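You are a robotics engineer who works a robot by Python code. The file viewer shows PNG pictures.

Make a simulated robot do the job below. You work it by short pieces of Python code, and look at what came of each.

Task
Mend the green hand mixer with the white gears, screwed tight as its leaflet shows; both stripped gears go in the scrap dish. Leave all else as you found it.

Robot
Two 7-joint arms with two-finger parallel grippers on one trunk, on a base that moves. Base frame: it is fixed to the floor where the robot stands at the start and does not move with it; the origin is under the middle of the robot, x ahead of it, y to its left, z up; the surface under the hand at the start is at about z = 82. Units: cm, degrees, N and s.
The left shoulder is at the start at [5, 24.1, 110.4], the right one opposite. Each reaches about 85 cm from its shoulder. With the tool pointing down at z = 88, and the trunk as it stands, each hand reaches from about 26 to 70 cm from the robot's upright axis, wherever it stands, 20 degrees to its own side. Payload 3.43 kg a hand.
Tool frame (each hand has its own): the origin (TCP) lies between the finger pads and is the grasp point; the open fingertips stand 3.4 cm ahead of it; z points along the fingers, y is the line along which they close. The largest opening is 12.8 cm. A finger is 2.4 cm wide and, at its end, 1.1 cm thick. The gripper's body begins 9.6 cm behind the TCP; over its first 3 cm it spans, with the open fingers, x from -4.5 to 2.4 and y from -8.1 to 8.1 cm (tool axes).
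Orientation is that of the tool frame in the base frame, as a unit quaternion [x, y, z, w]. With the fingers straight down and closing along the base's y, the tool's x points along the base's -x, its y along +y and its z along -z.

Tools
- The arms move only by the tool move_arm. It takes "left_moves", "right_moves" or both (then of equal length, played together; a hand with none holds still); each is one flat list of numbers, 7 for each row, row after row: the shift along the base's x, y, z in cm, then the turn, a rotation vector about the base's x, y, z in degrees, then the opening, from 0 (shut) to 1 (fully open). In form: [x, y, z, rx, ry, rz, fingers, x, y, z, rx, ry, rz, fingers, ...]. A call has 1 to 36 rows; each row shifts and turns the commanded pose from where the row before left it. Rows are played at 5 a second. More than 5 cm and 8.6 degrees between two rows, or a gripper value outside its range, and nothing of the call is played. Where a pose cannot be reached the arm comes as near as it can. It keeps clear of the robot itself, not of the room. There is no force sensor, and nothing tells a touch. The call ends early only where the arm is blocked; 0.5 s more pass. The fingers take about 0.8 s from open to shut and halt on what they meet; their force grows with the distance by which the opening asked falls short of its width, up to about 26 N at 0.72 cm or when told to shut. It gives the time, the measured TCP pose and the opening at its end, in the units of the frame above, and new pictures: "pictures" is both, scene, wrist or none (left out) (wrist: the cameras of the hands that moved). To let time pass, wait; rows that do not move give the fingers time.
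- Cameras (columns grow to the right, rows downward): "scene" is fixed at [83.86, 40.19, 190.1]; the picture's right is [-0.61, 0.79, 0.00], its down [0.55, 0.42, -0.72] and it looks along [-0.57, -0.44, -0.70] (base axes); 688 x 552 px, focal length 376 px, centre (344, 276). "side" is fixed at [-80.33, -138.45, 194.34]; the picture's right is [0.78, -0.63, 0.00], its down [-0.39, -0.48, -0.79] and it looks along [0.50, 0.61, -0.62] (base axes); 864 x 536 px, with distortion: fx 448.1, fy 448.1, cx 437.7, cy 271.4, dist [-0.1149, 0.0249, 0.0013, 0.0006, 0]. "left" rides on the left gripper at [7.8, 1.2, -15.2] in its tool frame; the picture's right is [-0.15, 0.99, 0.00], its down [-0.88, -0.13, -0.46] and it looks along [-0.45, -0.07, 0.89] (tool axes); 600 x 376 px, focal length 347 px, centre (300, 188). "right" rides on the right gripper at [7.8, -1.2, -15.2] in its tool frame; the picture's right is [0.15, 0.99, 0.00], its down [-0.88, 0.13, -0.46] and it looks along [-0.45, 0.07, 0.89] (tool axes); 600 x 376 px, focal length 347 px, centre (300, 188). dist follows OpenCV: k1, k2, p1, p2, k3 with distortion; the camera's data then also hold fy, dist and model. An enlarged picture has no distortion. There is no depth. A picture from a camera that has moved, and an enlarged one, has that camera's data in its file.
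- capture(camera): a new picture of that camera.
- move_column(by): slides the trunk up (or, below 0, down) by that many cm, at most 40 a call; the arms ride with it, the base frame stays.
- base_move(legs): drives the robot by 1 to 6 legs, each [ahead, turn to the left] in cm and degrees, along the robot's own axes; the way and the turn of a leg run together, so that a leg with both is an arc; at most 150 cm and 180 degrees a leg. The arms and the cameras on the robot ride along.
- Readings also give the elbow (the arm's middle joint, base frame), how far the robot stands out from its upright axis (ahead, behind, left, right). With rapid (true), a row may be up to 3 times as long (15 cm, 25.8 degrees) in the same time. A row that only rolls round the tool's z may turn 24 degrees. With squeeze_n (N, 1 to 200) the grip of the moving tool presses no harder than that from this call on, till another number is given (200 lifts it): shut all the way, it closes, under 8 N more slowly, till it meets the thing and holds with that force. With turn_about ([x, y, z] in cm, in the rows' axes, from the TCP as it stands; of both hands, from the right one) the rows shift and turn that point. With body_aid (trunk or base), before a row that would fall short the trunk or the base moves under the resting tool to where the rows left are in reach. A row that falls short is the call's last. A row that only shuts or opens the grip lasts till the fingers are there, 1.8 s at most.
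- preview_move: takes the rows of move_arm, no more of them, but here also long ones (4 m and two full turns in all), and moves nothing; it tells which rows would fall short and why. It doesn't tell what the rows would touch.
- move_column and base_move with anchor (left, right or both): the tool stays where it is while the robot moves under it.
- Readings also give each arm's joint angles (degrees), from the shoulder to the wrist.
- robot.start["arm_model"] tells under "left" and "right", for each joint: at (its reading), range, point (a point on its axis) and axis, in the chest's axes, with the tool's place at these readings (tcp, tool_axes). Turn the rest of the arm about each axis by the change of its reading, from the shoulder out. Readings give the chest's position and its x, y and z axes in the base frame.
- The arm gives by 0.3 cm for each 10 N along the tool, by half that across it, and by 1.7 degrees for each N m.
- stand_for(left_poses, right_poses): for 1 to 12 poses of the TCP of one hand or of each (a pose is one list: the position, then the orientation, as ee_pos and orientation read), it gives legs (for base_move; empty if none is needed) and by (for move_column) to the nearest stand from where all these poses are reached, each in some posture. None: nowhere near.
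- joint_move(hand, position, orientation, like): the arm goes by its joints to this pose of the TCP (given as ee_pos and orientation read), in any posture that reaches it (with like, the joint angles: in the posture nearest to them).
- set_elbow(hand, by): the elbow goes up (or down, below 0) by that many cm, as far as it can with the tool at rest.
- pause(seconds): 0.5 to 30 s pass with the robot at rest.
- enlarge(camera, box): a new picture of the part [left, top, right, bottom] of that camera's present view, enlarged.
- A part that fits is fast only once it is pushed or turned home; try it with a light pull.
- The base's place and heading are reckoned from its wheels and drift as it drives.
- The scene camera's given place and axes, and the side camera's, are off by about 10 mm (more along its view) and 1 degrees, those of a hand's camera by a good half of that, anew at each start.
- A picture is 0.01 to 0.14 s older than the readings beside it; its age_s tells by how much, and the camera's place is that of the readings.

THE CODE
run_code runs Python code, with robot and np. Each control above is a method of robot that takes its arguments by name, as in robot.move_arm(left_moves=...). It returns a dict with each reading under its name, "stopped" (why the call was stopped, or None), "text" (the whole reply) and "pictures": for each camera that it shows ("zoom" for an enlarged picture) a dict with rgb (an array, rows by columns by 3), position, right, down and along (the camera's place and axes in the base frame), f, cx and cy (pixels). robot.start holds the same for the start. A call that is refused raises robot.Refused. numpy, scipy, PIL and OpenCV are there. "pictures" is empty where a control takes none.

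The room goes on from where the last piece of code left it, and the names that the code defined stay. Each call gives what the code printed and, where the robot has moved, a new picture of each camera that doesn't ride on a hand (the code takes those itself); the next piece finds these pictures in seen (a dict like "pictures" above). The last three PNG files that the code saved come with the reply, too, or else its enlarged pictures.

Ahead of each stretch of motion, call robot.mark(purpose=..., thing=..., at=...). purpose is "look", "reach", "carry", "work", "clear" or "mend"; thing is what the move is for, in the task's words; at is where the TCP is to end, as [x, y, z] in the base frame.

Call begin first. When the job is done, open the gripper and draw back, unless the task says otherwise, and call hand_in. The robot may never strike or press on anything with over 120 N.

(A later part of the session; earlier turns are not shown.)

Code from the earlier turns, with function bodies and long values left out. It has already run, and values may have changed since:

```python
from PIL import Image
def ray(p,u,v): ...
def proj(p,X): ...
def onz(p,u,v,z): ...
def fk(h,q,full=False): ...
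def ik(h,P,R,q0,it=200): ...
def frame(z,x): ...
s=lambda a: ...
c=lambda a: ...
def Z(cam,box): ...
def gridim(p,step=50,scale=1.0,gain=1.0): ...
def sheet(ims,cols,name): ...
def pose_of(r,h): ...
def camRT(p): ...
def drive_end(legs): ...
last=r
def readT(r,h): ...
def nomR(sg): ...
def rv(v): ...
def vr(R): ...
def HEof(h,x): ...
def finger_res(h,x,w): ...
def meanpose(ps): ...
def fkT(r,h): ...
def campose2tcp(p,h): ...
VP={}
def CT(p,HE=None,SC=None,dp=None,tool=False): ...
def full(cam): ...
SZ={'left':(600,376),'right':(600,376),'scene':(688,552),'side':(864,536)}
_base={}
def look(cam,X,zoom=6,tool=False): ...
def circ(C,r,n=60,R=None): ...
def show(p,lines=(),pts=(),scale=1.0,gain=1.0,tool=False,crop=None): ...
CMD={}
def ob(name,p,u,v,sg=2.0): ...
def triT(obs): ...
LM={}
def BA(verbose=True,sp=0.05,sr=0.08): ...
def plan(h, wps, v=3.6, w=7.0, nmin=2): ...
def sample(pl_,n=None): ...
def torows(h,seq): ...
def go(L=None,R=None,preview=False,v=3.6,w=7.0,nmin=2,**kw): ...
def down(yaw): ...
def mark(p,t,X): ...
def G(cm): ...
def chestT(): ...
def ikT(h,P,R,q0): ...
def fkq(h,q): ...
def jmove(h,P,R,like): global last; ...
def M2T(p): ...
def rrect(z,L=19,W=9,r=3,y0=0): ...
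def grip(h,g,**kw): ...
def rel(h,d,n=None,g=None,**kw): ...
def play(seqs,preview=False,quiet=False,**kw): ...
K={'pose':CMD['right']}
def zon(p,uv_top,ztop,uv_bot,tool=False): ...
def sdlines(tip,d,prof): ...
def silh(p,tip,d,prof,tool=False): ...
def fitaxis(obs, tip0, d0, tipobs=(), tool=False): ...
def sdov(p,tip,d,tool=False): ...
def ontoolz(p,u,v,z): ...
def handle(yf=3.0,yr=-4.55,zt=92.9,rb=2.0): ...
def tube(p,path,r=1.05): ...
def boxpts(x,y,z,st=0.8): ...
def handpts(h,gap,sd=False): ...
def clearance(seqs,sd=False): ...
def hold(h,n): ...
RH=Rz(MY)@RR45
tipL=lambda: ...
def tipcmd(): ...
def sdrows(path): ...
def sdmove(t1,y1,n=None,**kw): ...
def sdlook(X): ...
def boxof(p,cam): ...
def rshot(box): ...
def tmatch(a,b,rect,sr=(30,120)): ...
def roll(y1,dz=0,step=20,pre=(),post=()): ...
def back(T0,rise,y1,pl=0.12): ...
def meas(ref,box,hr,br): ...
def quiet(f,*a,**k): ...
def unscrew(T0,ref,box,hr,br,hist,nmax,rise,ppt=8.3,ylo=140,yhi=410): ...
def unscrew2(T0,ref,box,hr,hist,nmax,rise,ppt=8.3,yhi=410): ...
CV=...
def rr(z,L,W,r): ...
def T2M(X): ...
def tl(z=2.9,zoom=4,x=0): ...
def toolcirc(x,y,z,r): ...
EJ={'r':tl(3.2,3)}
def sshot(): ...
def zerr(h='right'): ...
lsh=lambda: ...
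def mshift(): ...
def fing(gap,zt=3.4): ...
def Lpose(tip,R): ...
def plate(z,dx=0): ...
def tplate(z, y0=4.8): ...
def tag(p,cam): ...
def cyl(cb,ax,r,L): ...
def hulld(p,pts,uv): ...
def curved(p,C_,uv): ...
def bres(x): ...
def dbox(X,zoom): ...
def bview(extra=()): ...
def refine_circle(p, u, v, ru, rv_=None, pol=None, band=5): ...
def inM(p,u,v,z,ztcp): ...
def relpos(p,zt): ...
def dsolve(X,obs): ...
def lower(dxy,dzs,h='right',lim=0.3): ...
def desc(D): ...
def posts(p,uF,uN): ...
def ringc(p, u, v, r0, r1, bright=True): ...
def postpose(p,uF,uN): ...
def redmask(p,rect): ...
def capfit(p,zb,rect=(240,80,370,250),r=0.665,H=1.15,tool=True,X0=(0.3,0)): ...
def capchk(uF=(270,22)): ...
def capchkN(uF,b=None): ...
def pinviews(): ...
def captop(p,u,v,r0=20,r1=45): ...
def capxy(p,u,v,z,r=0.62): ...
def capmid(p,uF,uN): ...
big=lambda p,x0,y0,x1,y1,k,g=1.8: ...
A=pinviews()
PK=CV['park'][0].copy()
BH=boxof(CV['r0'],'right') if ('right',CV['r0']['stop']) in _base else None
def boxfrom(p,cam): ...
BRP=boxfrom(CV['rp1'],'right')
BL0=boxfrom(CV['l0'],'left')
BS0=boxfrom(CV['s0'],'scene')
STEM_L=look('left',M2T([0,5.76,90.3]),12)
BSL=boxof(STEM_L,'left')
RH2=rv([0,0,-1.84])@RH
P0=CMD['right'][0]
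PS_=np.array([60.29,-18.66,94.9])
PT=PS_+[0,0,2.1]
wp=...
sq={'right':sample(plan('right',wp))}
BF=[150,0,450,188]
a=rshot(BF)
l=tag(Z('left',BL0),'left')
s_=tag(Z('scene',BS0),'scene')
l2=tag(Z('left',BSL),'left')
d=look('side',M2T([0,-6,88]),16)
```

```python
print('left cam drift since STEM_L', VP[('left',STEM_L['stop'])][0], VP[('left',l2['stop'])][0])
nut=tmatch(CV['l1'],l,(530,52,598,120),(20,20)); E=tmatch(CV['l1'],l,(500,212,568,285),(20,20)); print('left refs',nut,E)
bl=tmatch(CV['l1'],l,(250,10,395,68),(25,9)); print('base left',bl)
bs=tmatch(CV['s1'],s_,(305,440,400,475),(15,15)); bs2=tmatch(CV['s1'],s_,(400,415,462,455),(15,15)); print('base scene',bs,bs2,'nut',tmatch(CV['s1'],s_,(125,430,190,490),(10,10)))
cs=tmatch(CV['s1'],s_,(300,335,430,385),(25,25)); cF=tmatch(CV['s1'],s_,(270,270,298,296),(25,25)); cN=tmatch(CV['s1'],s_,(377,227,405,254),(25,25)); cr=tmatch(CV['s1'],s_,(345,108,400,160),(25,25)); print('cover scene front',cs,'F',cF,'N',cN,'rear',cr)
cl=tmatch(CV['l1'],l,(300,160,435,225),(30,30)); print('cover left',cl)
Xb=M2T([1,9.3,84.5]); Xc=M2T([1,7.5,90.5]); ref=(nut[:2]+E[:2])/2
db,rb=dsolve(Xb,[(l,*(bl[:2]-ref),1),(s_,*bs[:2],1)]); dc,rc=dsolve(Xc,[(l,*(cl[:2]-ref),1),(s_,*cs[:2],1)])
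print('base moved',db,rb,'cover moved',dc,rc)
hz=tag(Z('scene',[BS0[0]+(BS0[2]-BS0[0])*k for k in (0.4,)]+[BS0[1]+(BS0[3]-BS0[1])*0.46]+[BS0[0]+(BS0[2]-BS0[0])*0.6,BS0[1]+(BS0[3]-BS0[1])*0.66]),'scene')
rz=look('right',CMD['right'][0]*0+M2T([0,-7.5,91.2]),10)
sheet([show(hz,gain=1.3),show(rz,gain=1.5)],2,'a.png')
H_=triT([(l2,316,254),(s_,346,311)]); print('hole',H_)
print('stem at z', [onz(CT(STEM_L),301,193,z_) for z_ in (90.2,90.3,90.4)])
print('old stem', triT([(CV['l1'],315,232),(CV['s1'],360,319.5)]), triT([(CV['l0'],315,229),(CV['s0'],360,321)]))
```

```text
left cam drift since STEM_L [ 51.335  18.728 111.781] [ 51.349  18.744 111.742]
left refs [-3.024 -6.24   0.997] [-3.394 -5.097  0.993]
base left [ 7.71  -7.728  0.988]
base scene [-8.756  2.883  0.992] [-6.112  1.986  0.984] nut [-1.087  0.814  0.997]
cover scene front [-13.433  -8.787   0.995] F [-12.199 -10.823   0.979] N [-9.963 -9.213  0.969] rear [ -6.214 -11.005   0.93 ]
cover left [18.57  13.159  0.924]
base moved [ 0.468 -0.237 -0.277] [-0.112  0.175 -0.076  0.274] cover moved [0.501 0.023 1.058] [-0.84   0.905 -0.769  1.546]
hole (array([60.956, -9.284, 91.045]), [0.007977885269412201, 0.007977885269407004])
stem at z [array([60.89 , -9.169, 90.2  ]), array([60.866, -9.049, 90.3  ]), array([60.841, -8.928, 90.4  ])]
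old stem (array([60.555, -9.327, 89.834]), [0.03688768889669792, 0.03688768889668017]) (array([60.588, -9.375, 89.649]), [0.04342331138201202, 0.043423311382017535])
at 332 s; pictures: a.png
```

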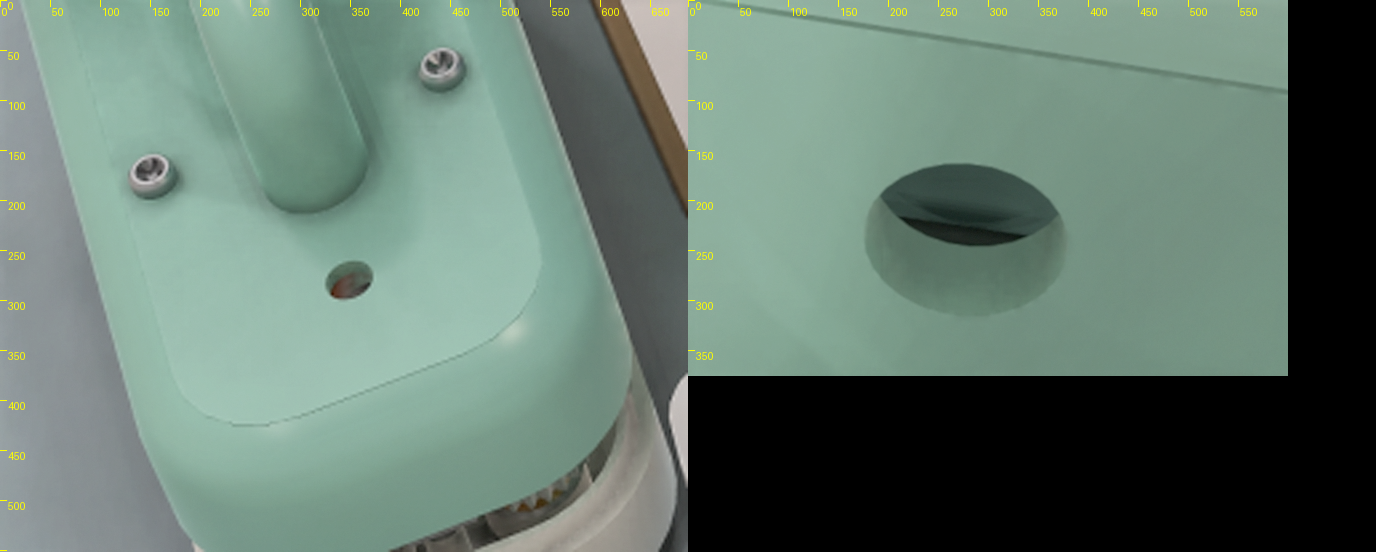

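```python
def dsolvez(X,obs,dz):
    A_=[];b=[]
    for p,du,dv,w in obs:
        cm=CT(p); J=np.stack([(proj(cm,X+e*0.01)-proj(cm,X))/0.01 for e in np.eye(3)],1); A_.append(J[:,:2]*w); b+=list((np.array([du,dv])-J[:,2]*dz)*w)
    A_=np.vstack(A_); d,*_=np.linalg.lstsq(A_,np.array(b),rcond=None); return d,A_@d-b
sref=tmatch(CV['s1'],s_,(125,430,190,490),(10,10))[:2]
print('base',dsolvez(Xb,[(l,*(bl[:2]-ref),1),(s_,*(bs[:2]-sref),1)],0))
for dz in (0.9,1.0,1.1):
    print(dz,'cover front',dsolvez(Xc,[(l,*(cl[:2]-ref),1),(s_,*(cs[:2]-sref),1)],dz)[0],'F',dsolvez(M2T([2.88,1.6,91]),[(s_,*(cF[:2]-sref),1)],dz)[0],'N',dsolvez(M2T([-2.88,1.6,91]),[(s_,*(cN[:2]-sref),1)],dz)[0],'rear',dsolvez(M2T([-2.5,-8.5,90]),[(s_,*(cr[:2]-sref),1)],dz)[0])
    print('   hole-stem via left cam',onz(CT(l2),316,254,90.3+dz-0.05)-onz(CT(STEM_L),301,193,90.3))
# rear hole: right camera now, and the shaft seen earlier
print('rear hole',onz(CT(rz),278,239,91.2), 'model shaft',M2T([0,-7.5,90.4]), 'ejector model',M2T([0,5.76,90.3]))
f0=CV['f0']; print('old seated: hole/shaft', onz(CT(f0),313.5,31.5,89.07), onz(CT(f0),312.5,63,90.4))
print('hole in tool then/now', proj(CT(rz,tool=True),np.zeros(3)), ray(CT(rz,tool=True),278,239)[1], ray(CT(CV['f2'],tool=True),313.2,31.2)[1])
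print(readT(last,'right'),fkT(last,'right'))
```

```text
base (array([ 0.403, -0.01 ]), array([-0.119,  0.798,  0.129,  1.048]))
0.9 cover front [ 0.507 -0.138] F [ 0.289 -0.277] N [ 0.247 -0.132] rear [ 0.038 -0.163]
   hole-stem via left cam [ 0.058 -0.111  0.85 ]
1.0 cover front [ 0.49  -0.039] F [ 0.286 -0.194] N [ 0.25  -0.049] rear [ 0.04  -0.071]
   hole-stem via left cam [0.033 0.013 0.95 ]
1.1 cover front [0.472 0.06 ] F [ 0.283 -0.111] N [0.252 0.034] rear [0.043 0.022]
   hole-stem via left cam [0.008 0.138 1.05 ]
rear hole [ 60.236 -21.878  91.2  ] model shaft [ 60.166 -22.193  90.4  ] ejector model [60.846 -8.951 90.3  ]
old seated: hole/shaft [ 60.129 -21.816  89.07 ] [ 60.009 -21.352  90.4  ]
hole in tool then/now [  86.12  1690.039] [-0.042  0.045  0.998] [-0.042  0.044  0.998]
(array([ 60.459, -18.561,  97.09 ]), array([[-0.039, -0.999,  0.032],
       [-0.706,  0.05 ,  0.706],
       [-0.707,  0.005, -0.707]])) (array([ 60.561, -18.614,  96.965]), array([[-0.038, -0.999,  0.033],
       [-0.707,  0.05 ,  0.705],
       [-0.706,  0.004, -0.708]]))
at 332 s; pictures: none, as the robot has not moved
```

```python
s0=CV['s0']; l0=CV['l0']
sref=tmatch(s0,s_,(125,430,190,490),(10,10))[:2]; ref0=(tmatch(l0,l,(530,52,598,120),(20,20))[:2]+tmatch(l0,l,(500,212,568,285),(20,20))[:2])/2
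bs=tmatch(s0,s_,(320,448,400,475),(15,15)); bl=tmatch(l0,l,(250,8,395,50),(25,7)); print('base',bs,bl,dsolvez(Xb,[(l,*(bl[:2]-ref0),1),(s_,*(bs[:2]-sref),1)],0))
hs=np.array([346,311])-np.array([365.5,333]); 
cs=tmatch(s0,s_,(305,350,438,400),(30,30)); cl=tmatch(l0,l,(300,135,428,200),(45,45)); cr=tmatch(s0,s_,(350,120,405,175),(30,30)); cr2=tmatch(s0,s_,(225,160,265,230),(30,30)); print(cs,cl,cr,cr2)
for dz in (2.1,2.2,2.3):
    print(dz,'front',dsolvez(M2T([1,7.5,90]),[(l,*(cl[:2]-ref0),1),(s_,*(cs[:2]-sref),1)],dz),'rear',dsolvez(M2T([-2.5,-8.5,89.5]),[(s_,*(cr[:2]-sref),1)],dz)[0],dsolvez(M2T([3.5,-8,89.5]),[(s_,*(cr2[:2]-sref),1)],dz)[0])
yawof=lambda p:np.degrees(np.arctan2(VP[('right',p['stop'])][1][0,1]*0-VP[('right',p['stop'])][1][1,1],-VP[('right',p['stop'])][1][0,1]))
print(yawof(EJ['r0']),yawof(EJ['r1']),yawof(A[0]),yawof(CV['r0']),yawof(a))
d0=EJ['d1']; d=tag(Z('side',boxfrom(d0,'side')),'side'); sheet([show(d0),show(d)],1,'a.png')
```

```text
base [-8.934  2.847  0.996] [ 8.414 -7.     0.99 ] (array([ 0.402, -0.015]), array([0.024, 0.817, 0.311, 0.998]))
[-19.065 -22.775   0.992] [26.846 40.494  0.872] [-11.722 -26.162   0.857] [-15.329 -23.742   0.972]
2.1 front (array([ 0.51, -0.24]), array([-1.988,  0.193, -2.41 ,  1.336])) rear [ 0.034 -0.311] [ 0.192 -0.202]
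2.2 front (array([ 0.493, -0.142]), array([-1.724,  0.469, -1.997,  1.516])) rear [ 0.037 -0.219] [ 0.189 -0.11 ]
2.3 front (array([ 0.476, -0.044]), array([-1.46 ,  0.744, -1.584,  1.697])) rear [ 0.04  -0.127] [ 0.186 -0.018]
-1.2121309832500922 -1.221258637790001 -2.7020004144110987 -1.146357319703713 -2.8817378571929457
at 332 s; pictures: a.png
```

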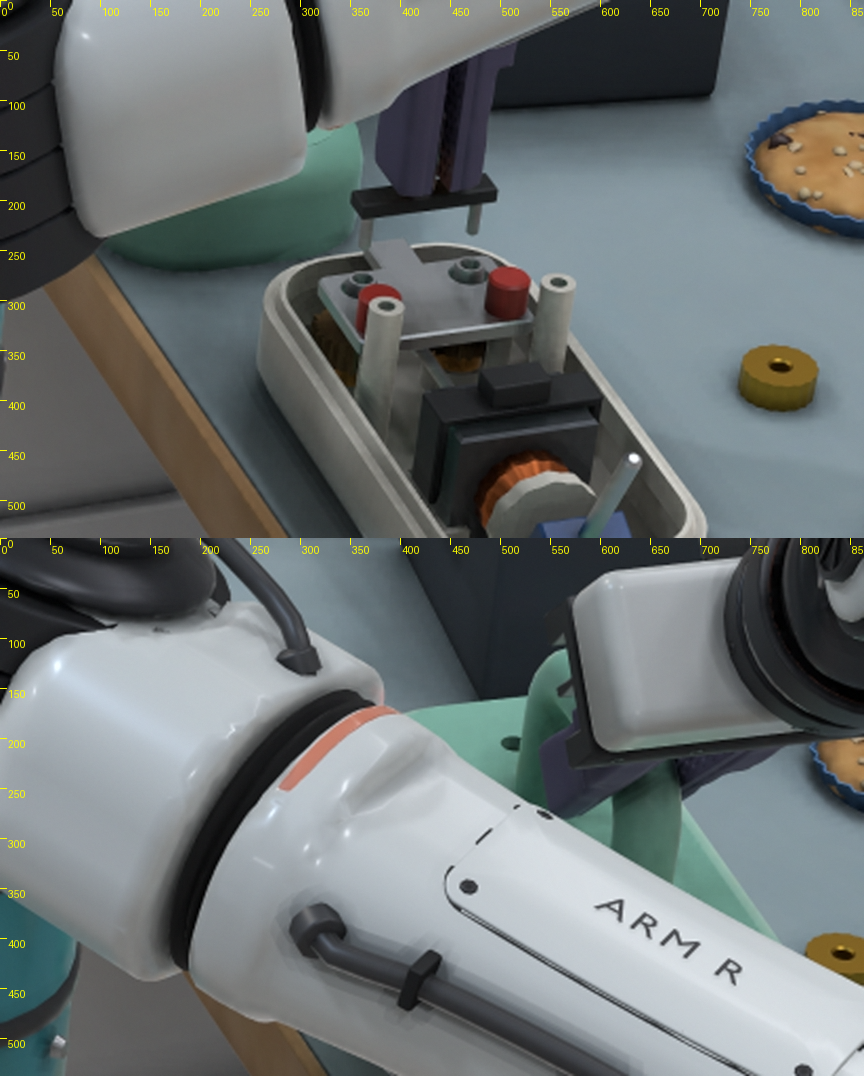

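```python
P=CMD['right'][0]
play({'right':[(P+[-0.14,0.05,-0.2],RH2,0),(P+[-0.14,0.05,-0.45],RH2,0),(P+[-0.14,0.05,-0.6],RH2,0)]})
BHZ=boxfrom(hz,'scene'); BRZ=boxof(rz,'right')
def cvviews():
    V=[tag(Z('scene',BHZ),'scene'),tag(Z('right',BRZ),'right'),tag(Z('left',BSL),'left'),tag(Z('left',BL0),'left')]
    sheet([show(V[0],gain=1.3),show(V[1],gain=1.6),show(V[2],gain=1.3),show(V[3],gain=1.3)],2,'a.png'); return V
V=cvviews(); print(zerr())
```

```text
right n 3 t 333.3 pos [ 60.459 -18.462  96.49 ] err [0.309 0.148 0.09 ] [-0.041  0.202  0.129] gap 2.01 q [72, 53, -78, 131, 92, -52, -16]
0.09032204514447528
at 333 s; pictures: scene, side, a.png
```

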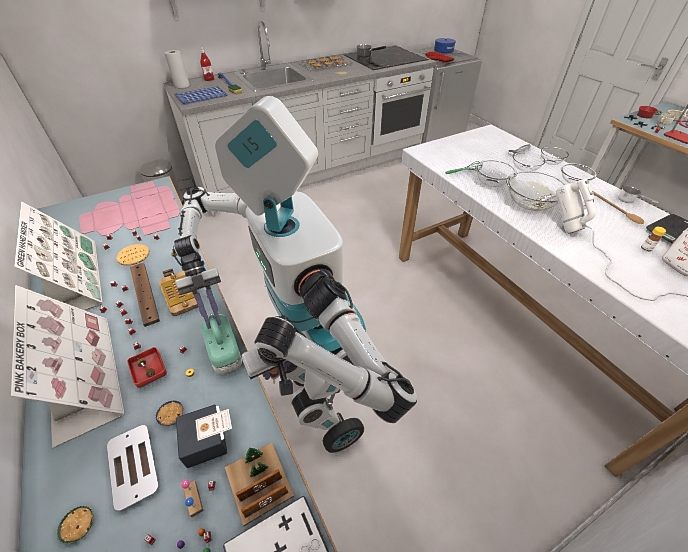

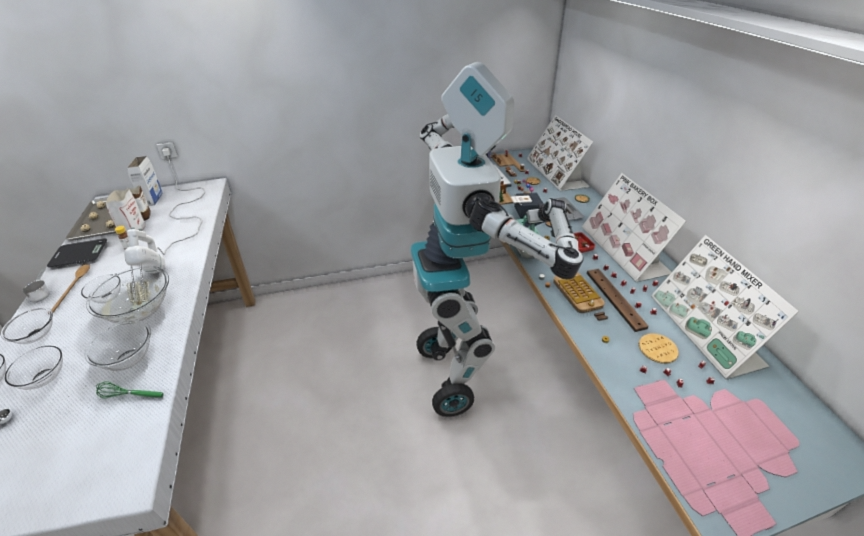

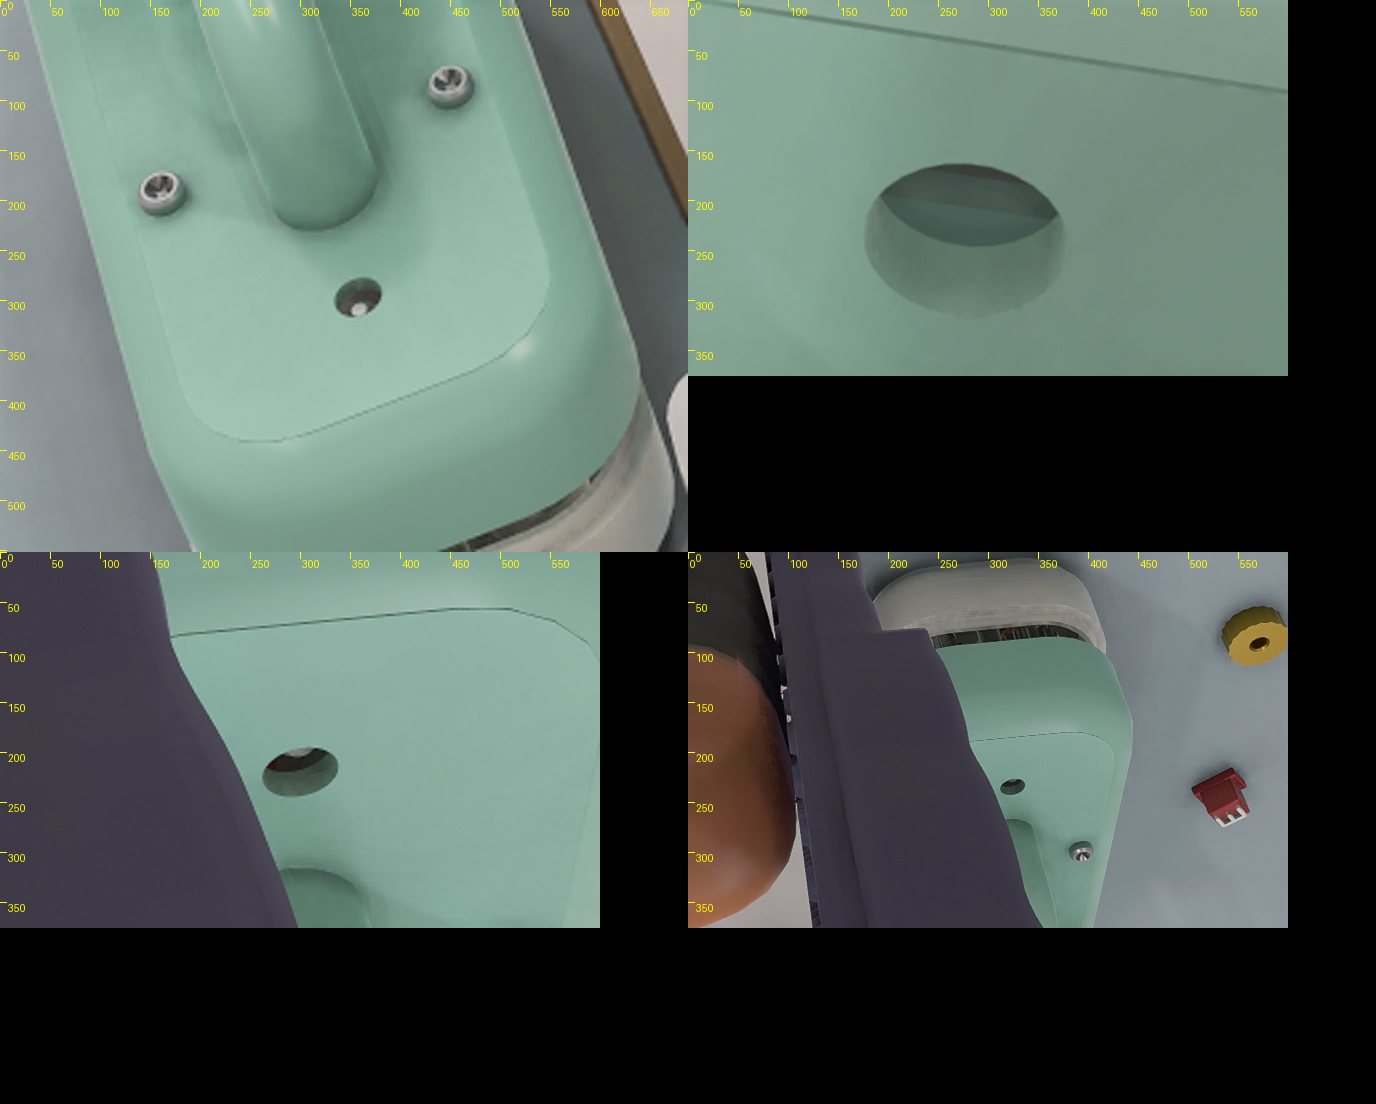

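```python
fn=full('right')
B_=lambda p:big(p,280,10,350,80,8,1.3)
sheet([B_(CV['f0']),B_(fn),big(CV['r0'],290,0,390,100,5,1.3),show(K['r1']),show(K['r2']),show(K['s1'])],2,'a.png')
print({k:v for k,v in LM.items()} if len(str(LM))<3000 else LM.keys())
print('hole in tool', ray(CT(CV['f0'],tool=True),313.5,31.5)[1], 'tip ray', ray(CT(CV['f0']),312.5,63))
print('shaft in side pic', onz(CT(EJ['d1']),634,459,90.4), onz(CT(EJ['d1']),386,306,88.77),onz(CT(EJ['d1']),557,283,88.77))
```

```text
{'H1': array([ 80.098, -71.227,  83.466]), 'H2': array([ 80.086, -66.245,  83.465]), 'g2': array([ 80.01 , -45.767,  86.237]), 'hA': array([ 78.178, -50.741,  83.466]), 'hB': array([ 81.852, -50.725,  83.465]), 'nut1': array([ 72.645, -11.654,  82.865]), 's1': array([ 80.09 , -59.767,  83.466]), 's2': array([ 80.075, -55.777,  83.466]), 'scrF': array([ 63.31 , -13.241,  89.447]), 'tip': array([ 60.897, -31.66 ,  82.505]), 'btn': array([60.515, -8.953, 90.885]), 'scrN': array([ 57.542, -13.106,  89.467]), 'knob': array([ 60.263, -22.164,  90.608]), 'm2gF': array([62.586, -9.037, 86.959]), 'm2gN': array([58.898, -8.889, 86.892]), 'm2pegF': array([ 62.803, -11.265,  87.264]), 'm2pegN': array([ 58.425, -11.055,  87.291]), 'm2postF': array([ 63.411, -13.191,  88.76 ]), 'm2postN': array([ 57.703, -13.011,  88.781]), 'm2tabF': array([61.463, -6.464, 86.52 ]), 'm2tabN': array([60.105, -6.396, 86.501])}
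hole in tool [-0.043  0.045  0.998] tip ray (array([ 60.673, -34.535, 100.694]), array([-0.04 ,  0.788, -0.615]))
shaft in side pic [ 60.189 -25.177  90.4  ] [ 57.462 -13.302  88.77 ] [ 63.177 -13.446  88.77 ]
at 333 s; pictures: a.png
```

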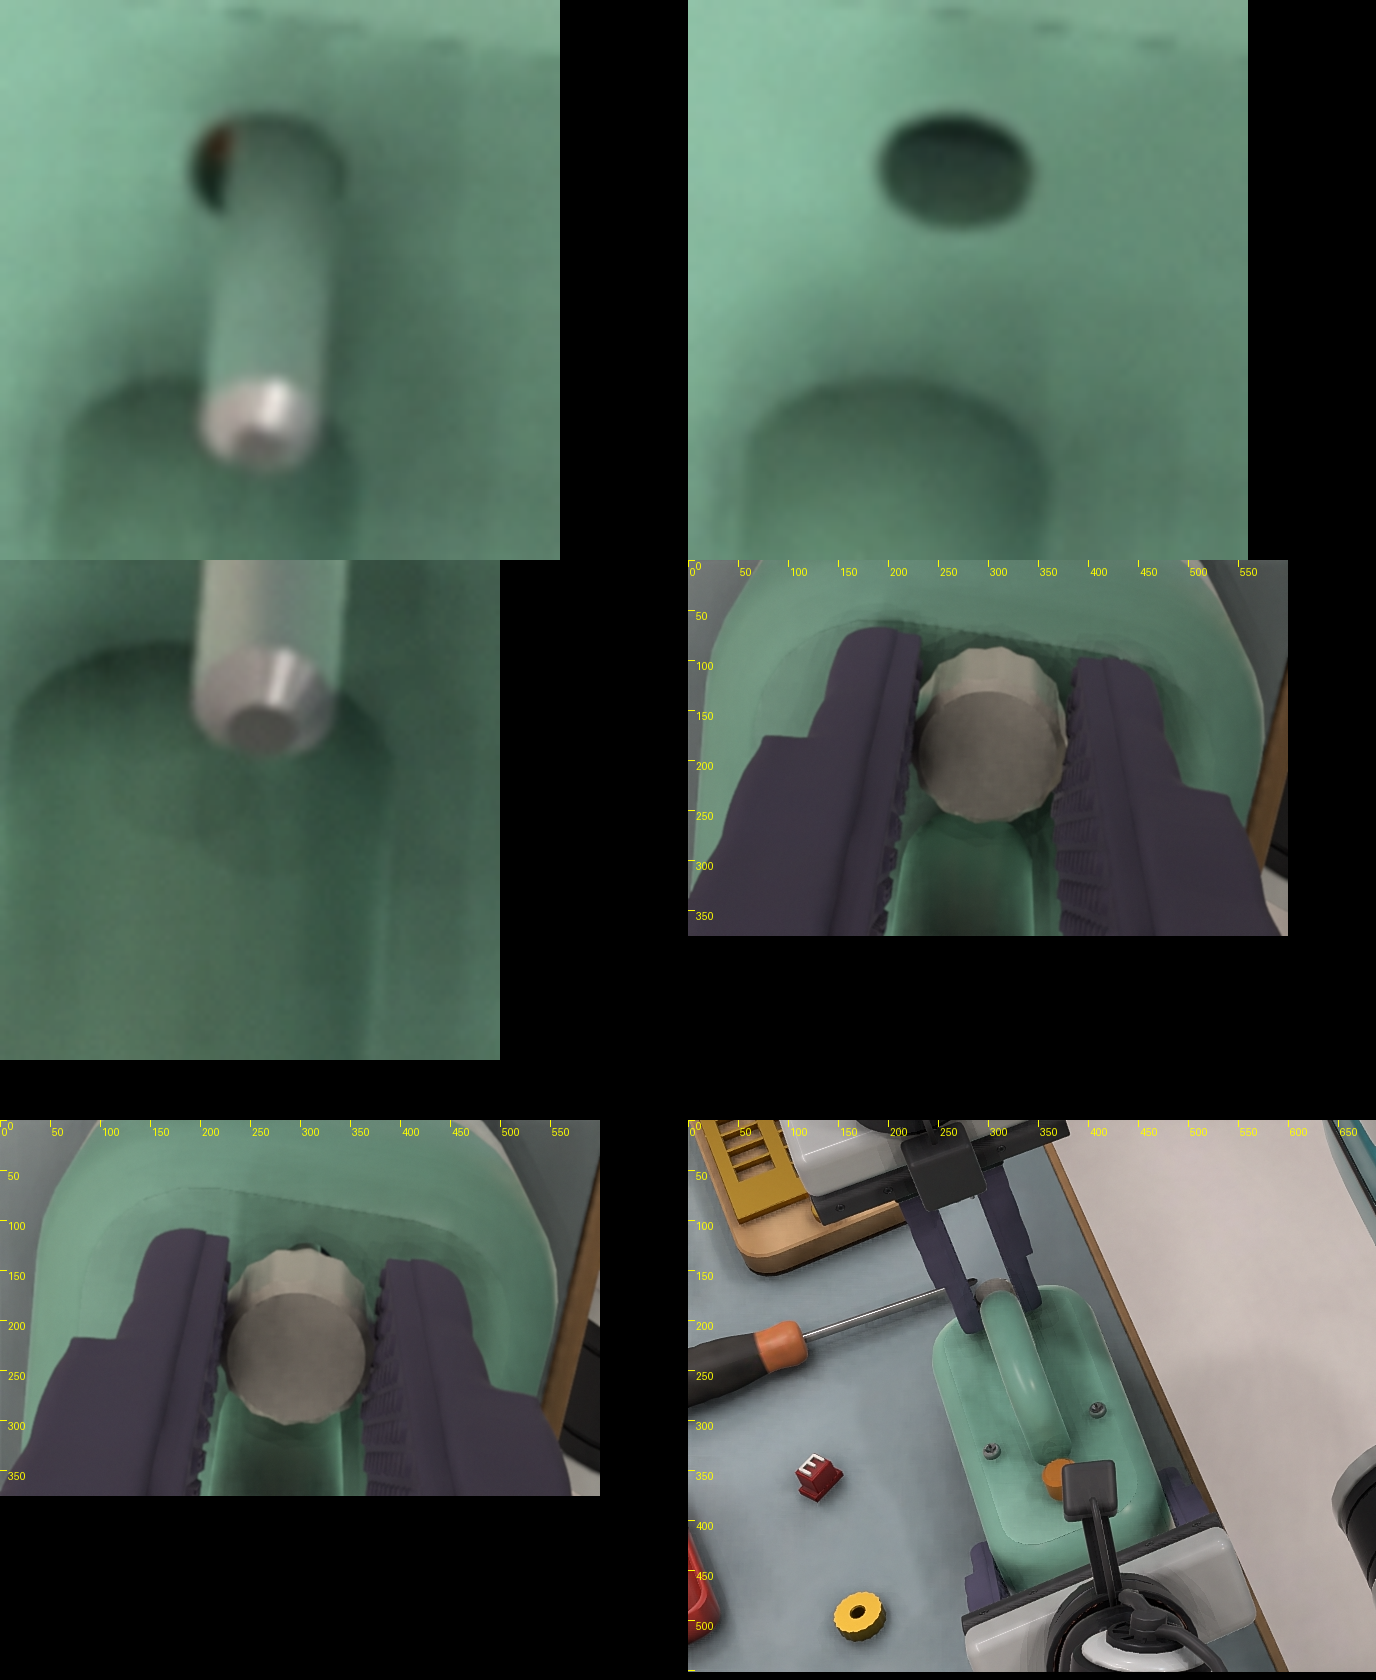

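```python
sc=look('scene',M2T([0,-9.5,90]),14); sd=look('side',M2T([0,-9,85]),22); rf=full('right'); lf=full('left')
sheet([show(sc,gain=1.3),show(sd,gain=1.2),show(rf),show(lf)],2,'a.png')
pics=[]
for nm,D in list(globals().items()):
    if isinstance(D,dict):
        if 'rgb' in D and 'cam' in D: pics.append((nm,D))
        else:
            for k,v in D.items():
                if isinstance(v,dict) and 'rgb' in v and 'cam' in v: pics.append((nm+'.'+str(k),v))
X=M2T([0,-8,87]); out=[]; seenid=set()
for nm,p in pics:
    if id(p) in seenid or p['stop']<58: continue
    seenid.add(id(p))
    try:
        cm=CT(p); u,v=proj(cm,X); H_,W_=p['rgb'].shape[:2]; dist=(X-cm['position'])@cm['along']
        if dist>0 and 10<u<W_-10 and 10<v<H_-10: out.append((p['stop'],nm,p['cam'],round(p['f']/dist,1),int(u),int(v)))
    except Exception as e: pass
for o in sorted(out): print(o)
PICS=dict(pics)
```

```text
(58, 'CV.s1', 'scene', np.float64(17.5), 311, 174)
(58, "_base.('left', 58)", 'left', np.float64(5.5), 368, 240)
(58, "_base.('scene', 58)", 'scene', np.float64(2.9), 215, 325)
(59, 'CV.l2', 'left', np.float64(22.1), 281, 356)
(59, 'CV.s2', 'scene', np.float64(17.5), 311, 174)
(59, "_base.('left', 59)", 'left', np.float64(5.5), 368, 240)
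(59, "_base.('scene', 59)", 'scene', np.float64(2.9), 215, 325)
(59, 'lb', 'left', np.float64(7.2), 299, 312)
(60, 'CV.l3', 'left', np.float64(7.2), 312, 312)
(60, "_base.('left', 60)", 'left', np.float64(5.5), 368, 240)
(60, "_base.('scene', 60)", 'scene', np.float64(2.9), 215, 325)
(63, 'I.s', 'scene', np.float64(17.5), 292, 126)
(63, "_base.('left', 63)", 'left', np.float64(5.5), 368, 240)
(63, "_base.('scene', 63)", 'scene', np.float64(2.9), 215, 325)
(63, "_base.('side', 63)", 'side', np.float64(2.4), 533, 247)
(63, 'd_', 'side', np.float64(28.5), 555, 426)
(65, 'EJ.d0', 'side', np.float64(32.9), 582, 506)
(65, "_base.('side', 65)", 'side', np.float64(2.4), 533, 247)
(66, 'EJ.d1', 'side', np.float64(32.9), 582, 506)
(66, "_base.('left', 66)", 'left', np.float64(5.5), 368, 240)
(66, "_base.('side', 66)", 'side', np.float64(2.4), 533, 247)
(67, "_base.('scene', 67)", 'scene', np.float64(2.9), 215, 325)
(67, "_base.('side', 67)", 'side', np.float64(2.4), 533, 247)
(69, "_base.('side', 69)", 'side', np.float64(2.4), 533, 247)
(70, "_base.('side', 70)", 'side', np.float64(2.4), 533, 247)
(79, 'CF.d3', 'side', np.float64(32.9), 541, 493)
(79, "_base.('left', 79)", 'left', np.float64(5.5), 368, 240)
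(79, "_base.('scene', 79)", 'scene', np.float64(2.9), 215, 325)
(79, "_base.('side', 79)", 'side', np.float64(2.4), 533, 247)
(84, "_base.('side', 84)", 'side', np.float64(2.4), 533, 247)
(85, 'Q.d', 'side', np.float64(32.9), 615, 527)
(85, "_base.('left', 85)", 'left', np.float64(8.0), 372, 178)
(85, "_base.('side', 85)", 'side', np.float64(2.4), 533, 247)
(86, "_base.('left', 86)", 'left', np.float64(8.1), 371, 180)
(87, "_base.('left', 87)", 'left', np.float64(8.1), 370, 179)
(87, "_base.('side', 87)", 'side', np.float64(2.4), 533, 247)
(90, "_base.('left', 90)", 'left', np.float64(6.6), 302, 136)
(94, 'GO.d', 'side', np.float64(32.9), 589, 452)
(94, "_base.('side', 94)", 'side', np.float64(2.4), 533, 247)
(100, 'Bu.d', 'side', np.float64(32.9), 555, 453)
(100, "_base.('left', 100)", 'left', np.float64(6.6), 302, 136)
(100, "_base.('scene', 100)", 'scene', np.float64(2.9), 215, 325)
(100, "_base.('side', 100)", 'side', np.float64(2.4), 533, 247)
(104, 'V0.d', 'side', np.float64(32.9), 555, 453)
(105, "_base.('left', 105)", 'left', np.float64(6.6), 302, 136)
(112, 'VREF.d', 'side', np.float64(32.9), 555, 453)
(115, "_base.('scene', 115)", 'scene', np.float64(2.9), 215, 325)
(118, "_base.('left', 118)", 'left', np.float64(6.6), 302, 136)
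(122, "_base.('scene', 122)", 'scene', np.float64(2.9), 215, 325)
(122, "_base.('side', 122)", 'side', np.float64(2.4), 533, 247)
(125, "_base.('side', 125)", 'side', np.float64(2.4), 533, 247)
(153, "_base.('left', 153)", 'left', np.float64(6.6), 302, 136)
(154, "_base.('left', 154)", 'left', np.float64(6.6), 302, 136)
(156, "_base.('left', 156)", 'left', np.float64(6.6), 302, 136)
(158, "_base.('left', 158)", 'left', np.float64(6.6), 302, 136)
(164, "_base.('left', 164)", 'left', np.float64(6.6), 302, 136)
(169, "_base.('left', 169)", 'left', np.float64(6.6), 302, 136)
(172, "_base.('left', 172)", 'left', np.float64(6.6), 302, 136)
(173, "_base.('left', 173)", 'left', np.float64(6.6), 302, 136)
(176, "_base.('left', 176)", 'left', np.float64(6.6), 302, 136)
(177, "_base.('left', 177)", 'left', np.float64(6.6), 302, 136)
(178, "_base.('left', 178)", 'left', np.float64(5.5), 368, 238)
(180, "_base.('side', 180)", 'side', np.float64(2.4), 533, 247)
(180, 's_', 'scene', np.float64(17.5), 310, 174)
(181, "_base.('scene', 181)", 'scene', np.float64(2.9), 215, 325)
(181, "_base.('side', 181)", 'side', np.float64(2.4), 533, 247)
(181, 'lf', 'left', np.float64(5.5), 368, 238)
(181, 'sc', 'scene', np.float64(40.7), 387, 396)
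(181, 'sd', 'side', np.float64(32.9), 427, 197)
at 333 s; pictures: a.png
```

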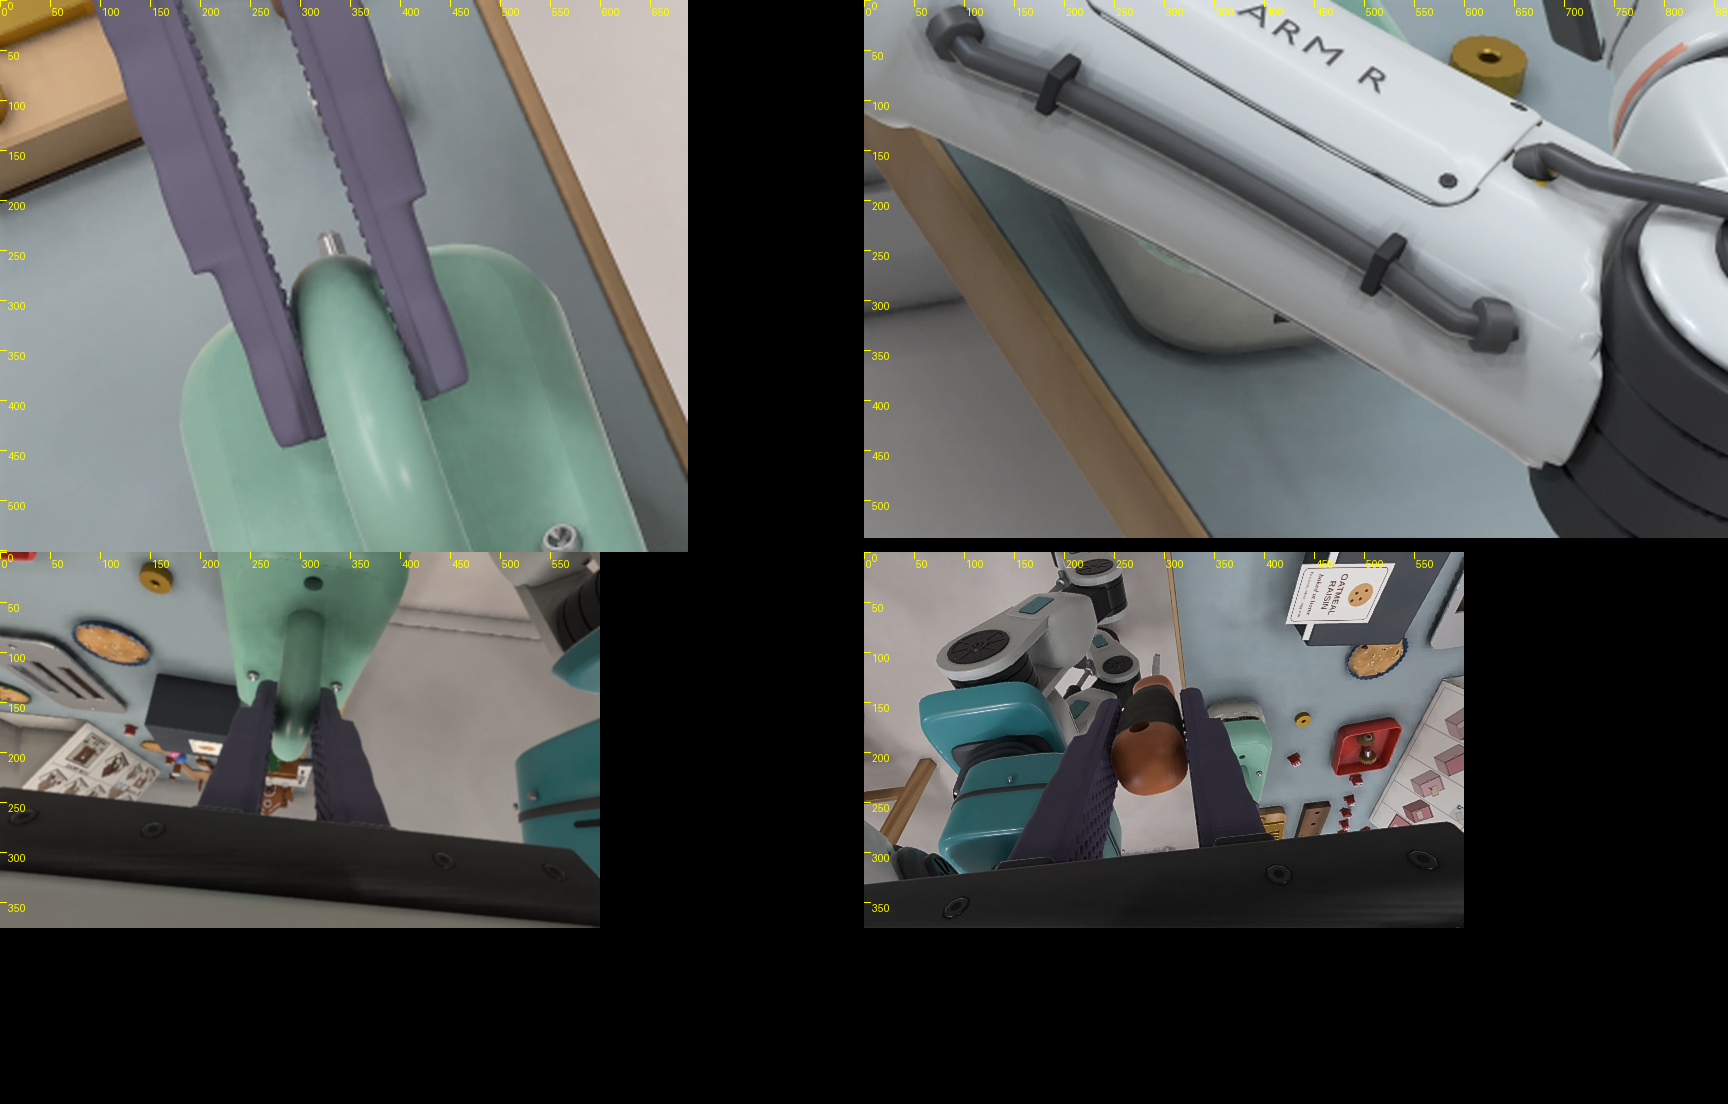

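```python
sheet([show(PICS[k],gain=1.2) for k in ['d_','EJ.d0','CF.d3','Q.d','GO.d','VREF.d']],2,'a.png')
sheet([show(PICS['I.s'],gain=1.2),show(PICS['CV.s2']),show(PICS['CV.l3']),show(PICS['lb'])],2,'b.png')
print([ (k,v['stop']) for k,v in PICS.items() if k.startswith('I.')])
```

```text
[('I.f', 63), ('I.r', 63), ('I.s', 63), ('I.s2', 63), ('I.l', 63), ('I.side', 63)]
at 333 s; pictures: a.png, b.png
```

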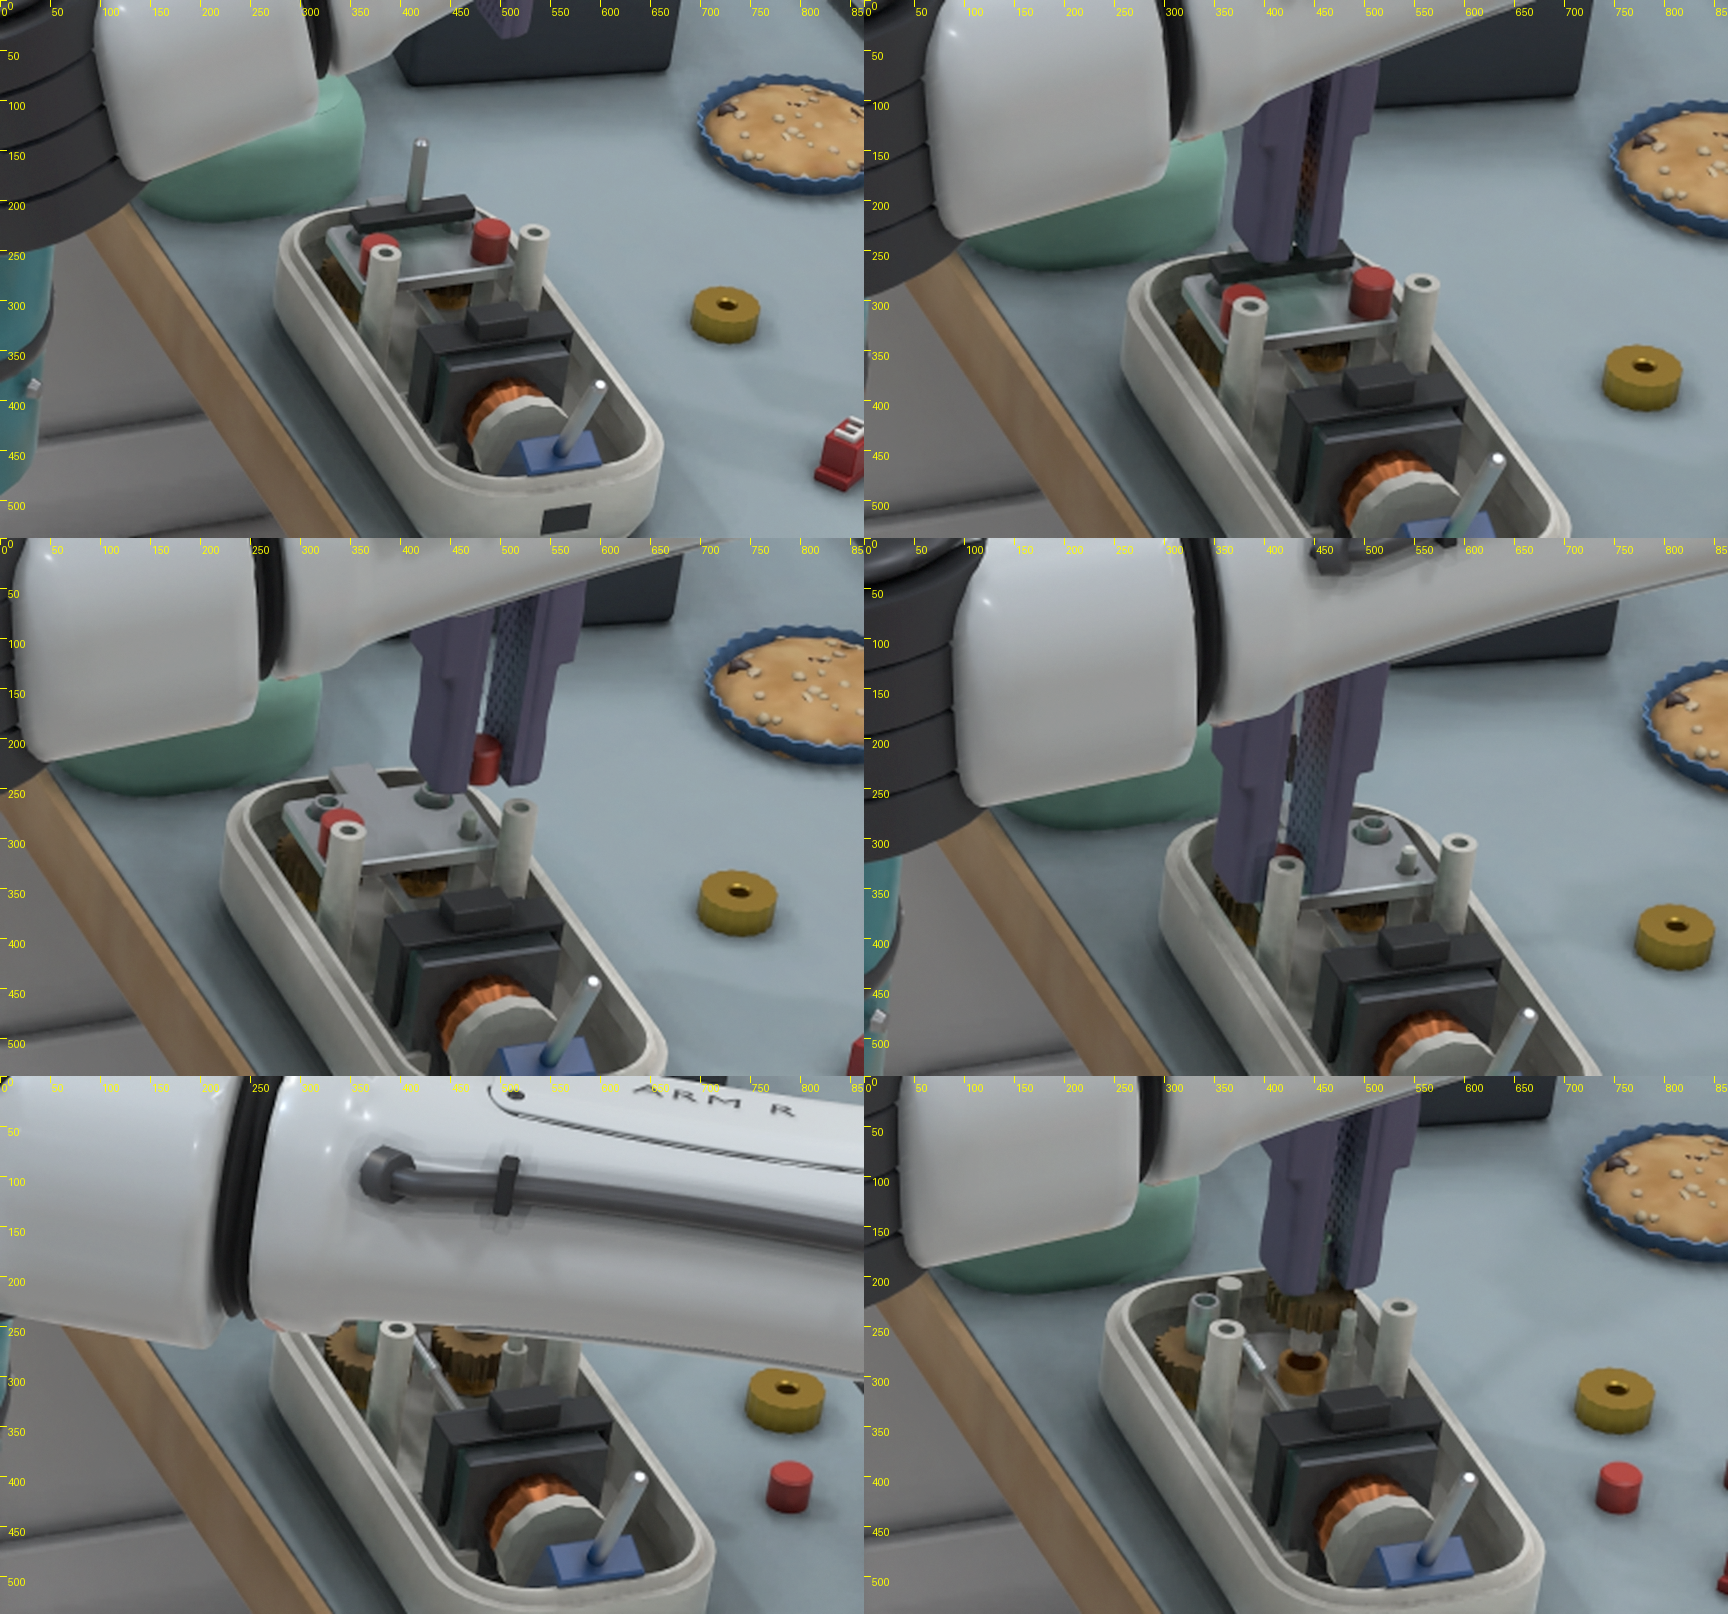

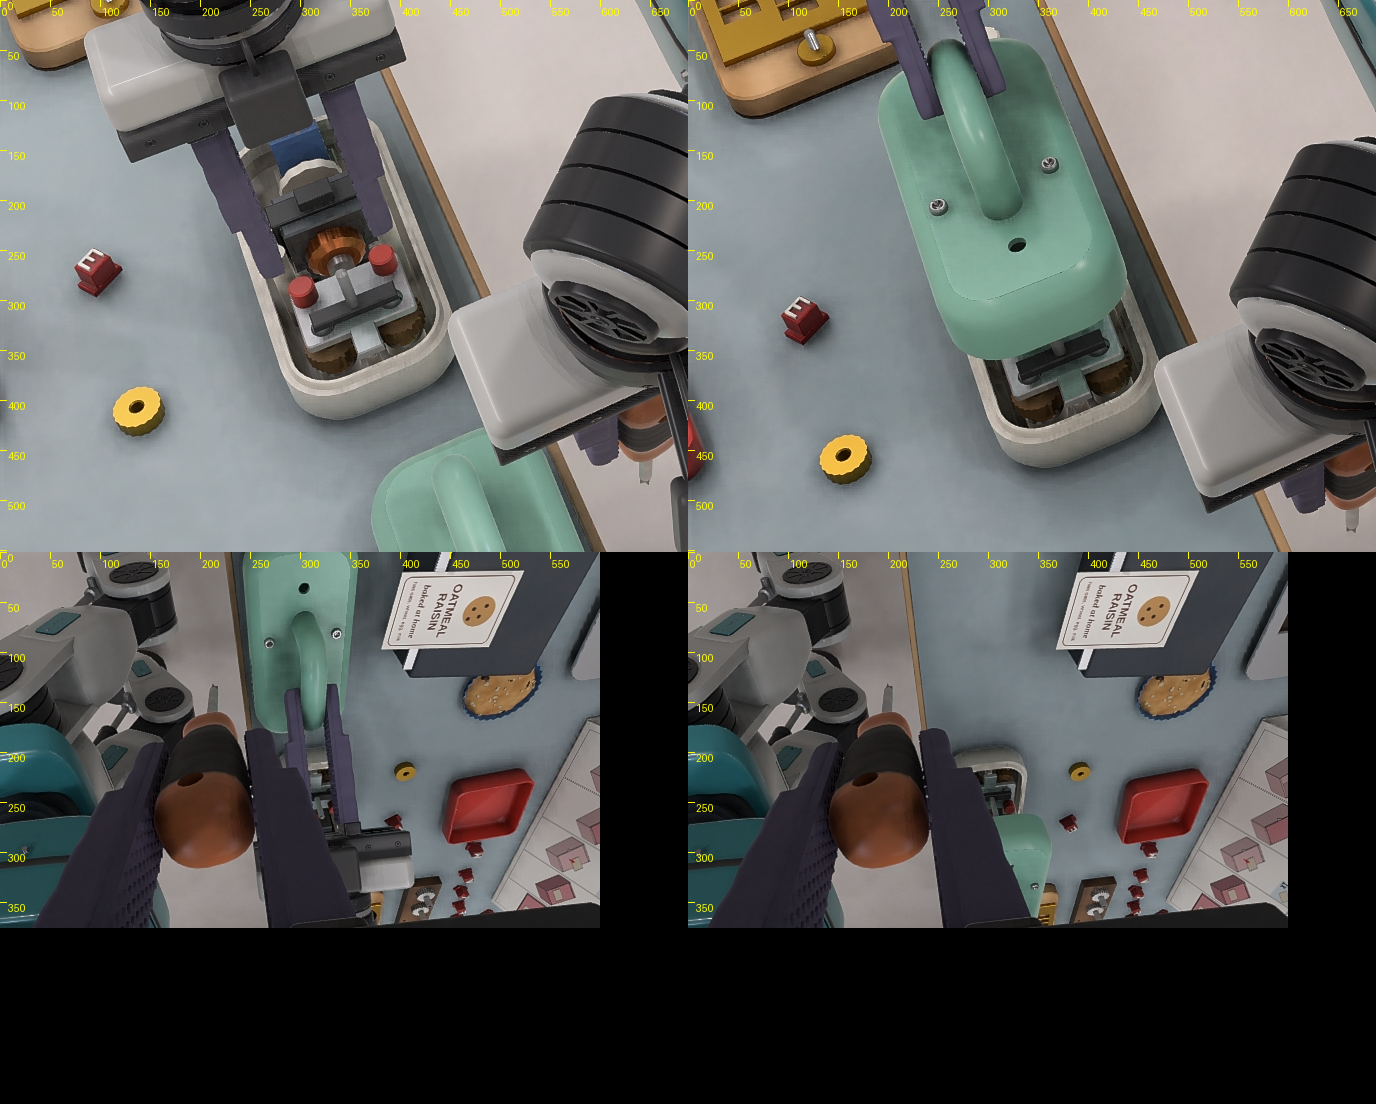

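```python
f=full('side'); Image.fromarray(f['rgb']).crop((640,220,820,380)).resize((1080,960),Image.BICUBIC).save('a.png')
e=Z('side',[650,232,805,372]); Image.fromarray(e['rgb']).save('b.png'); print(e['rgb'].shape)
print([k for k in PICS if 'eaf' in k or k.startswith('L')])
```

```text
(538, 864, 3)
[]
at 333 s; pictures: a.png, b.png
```

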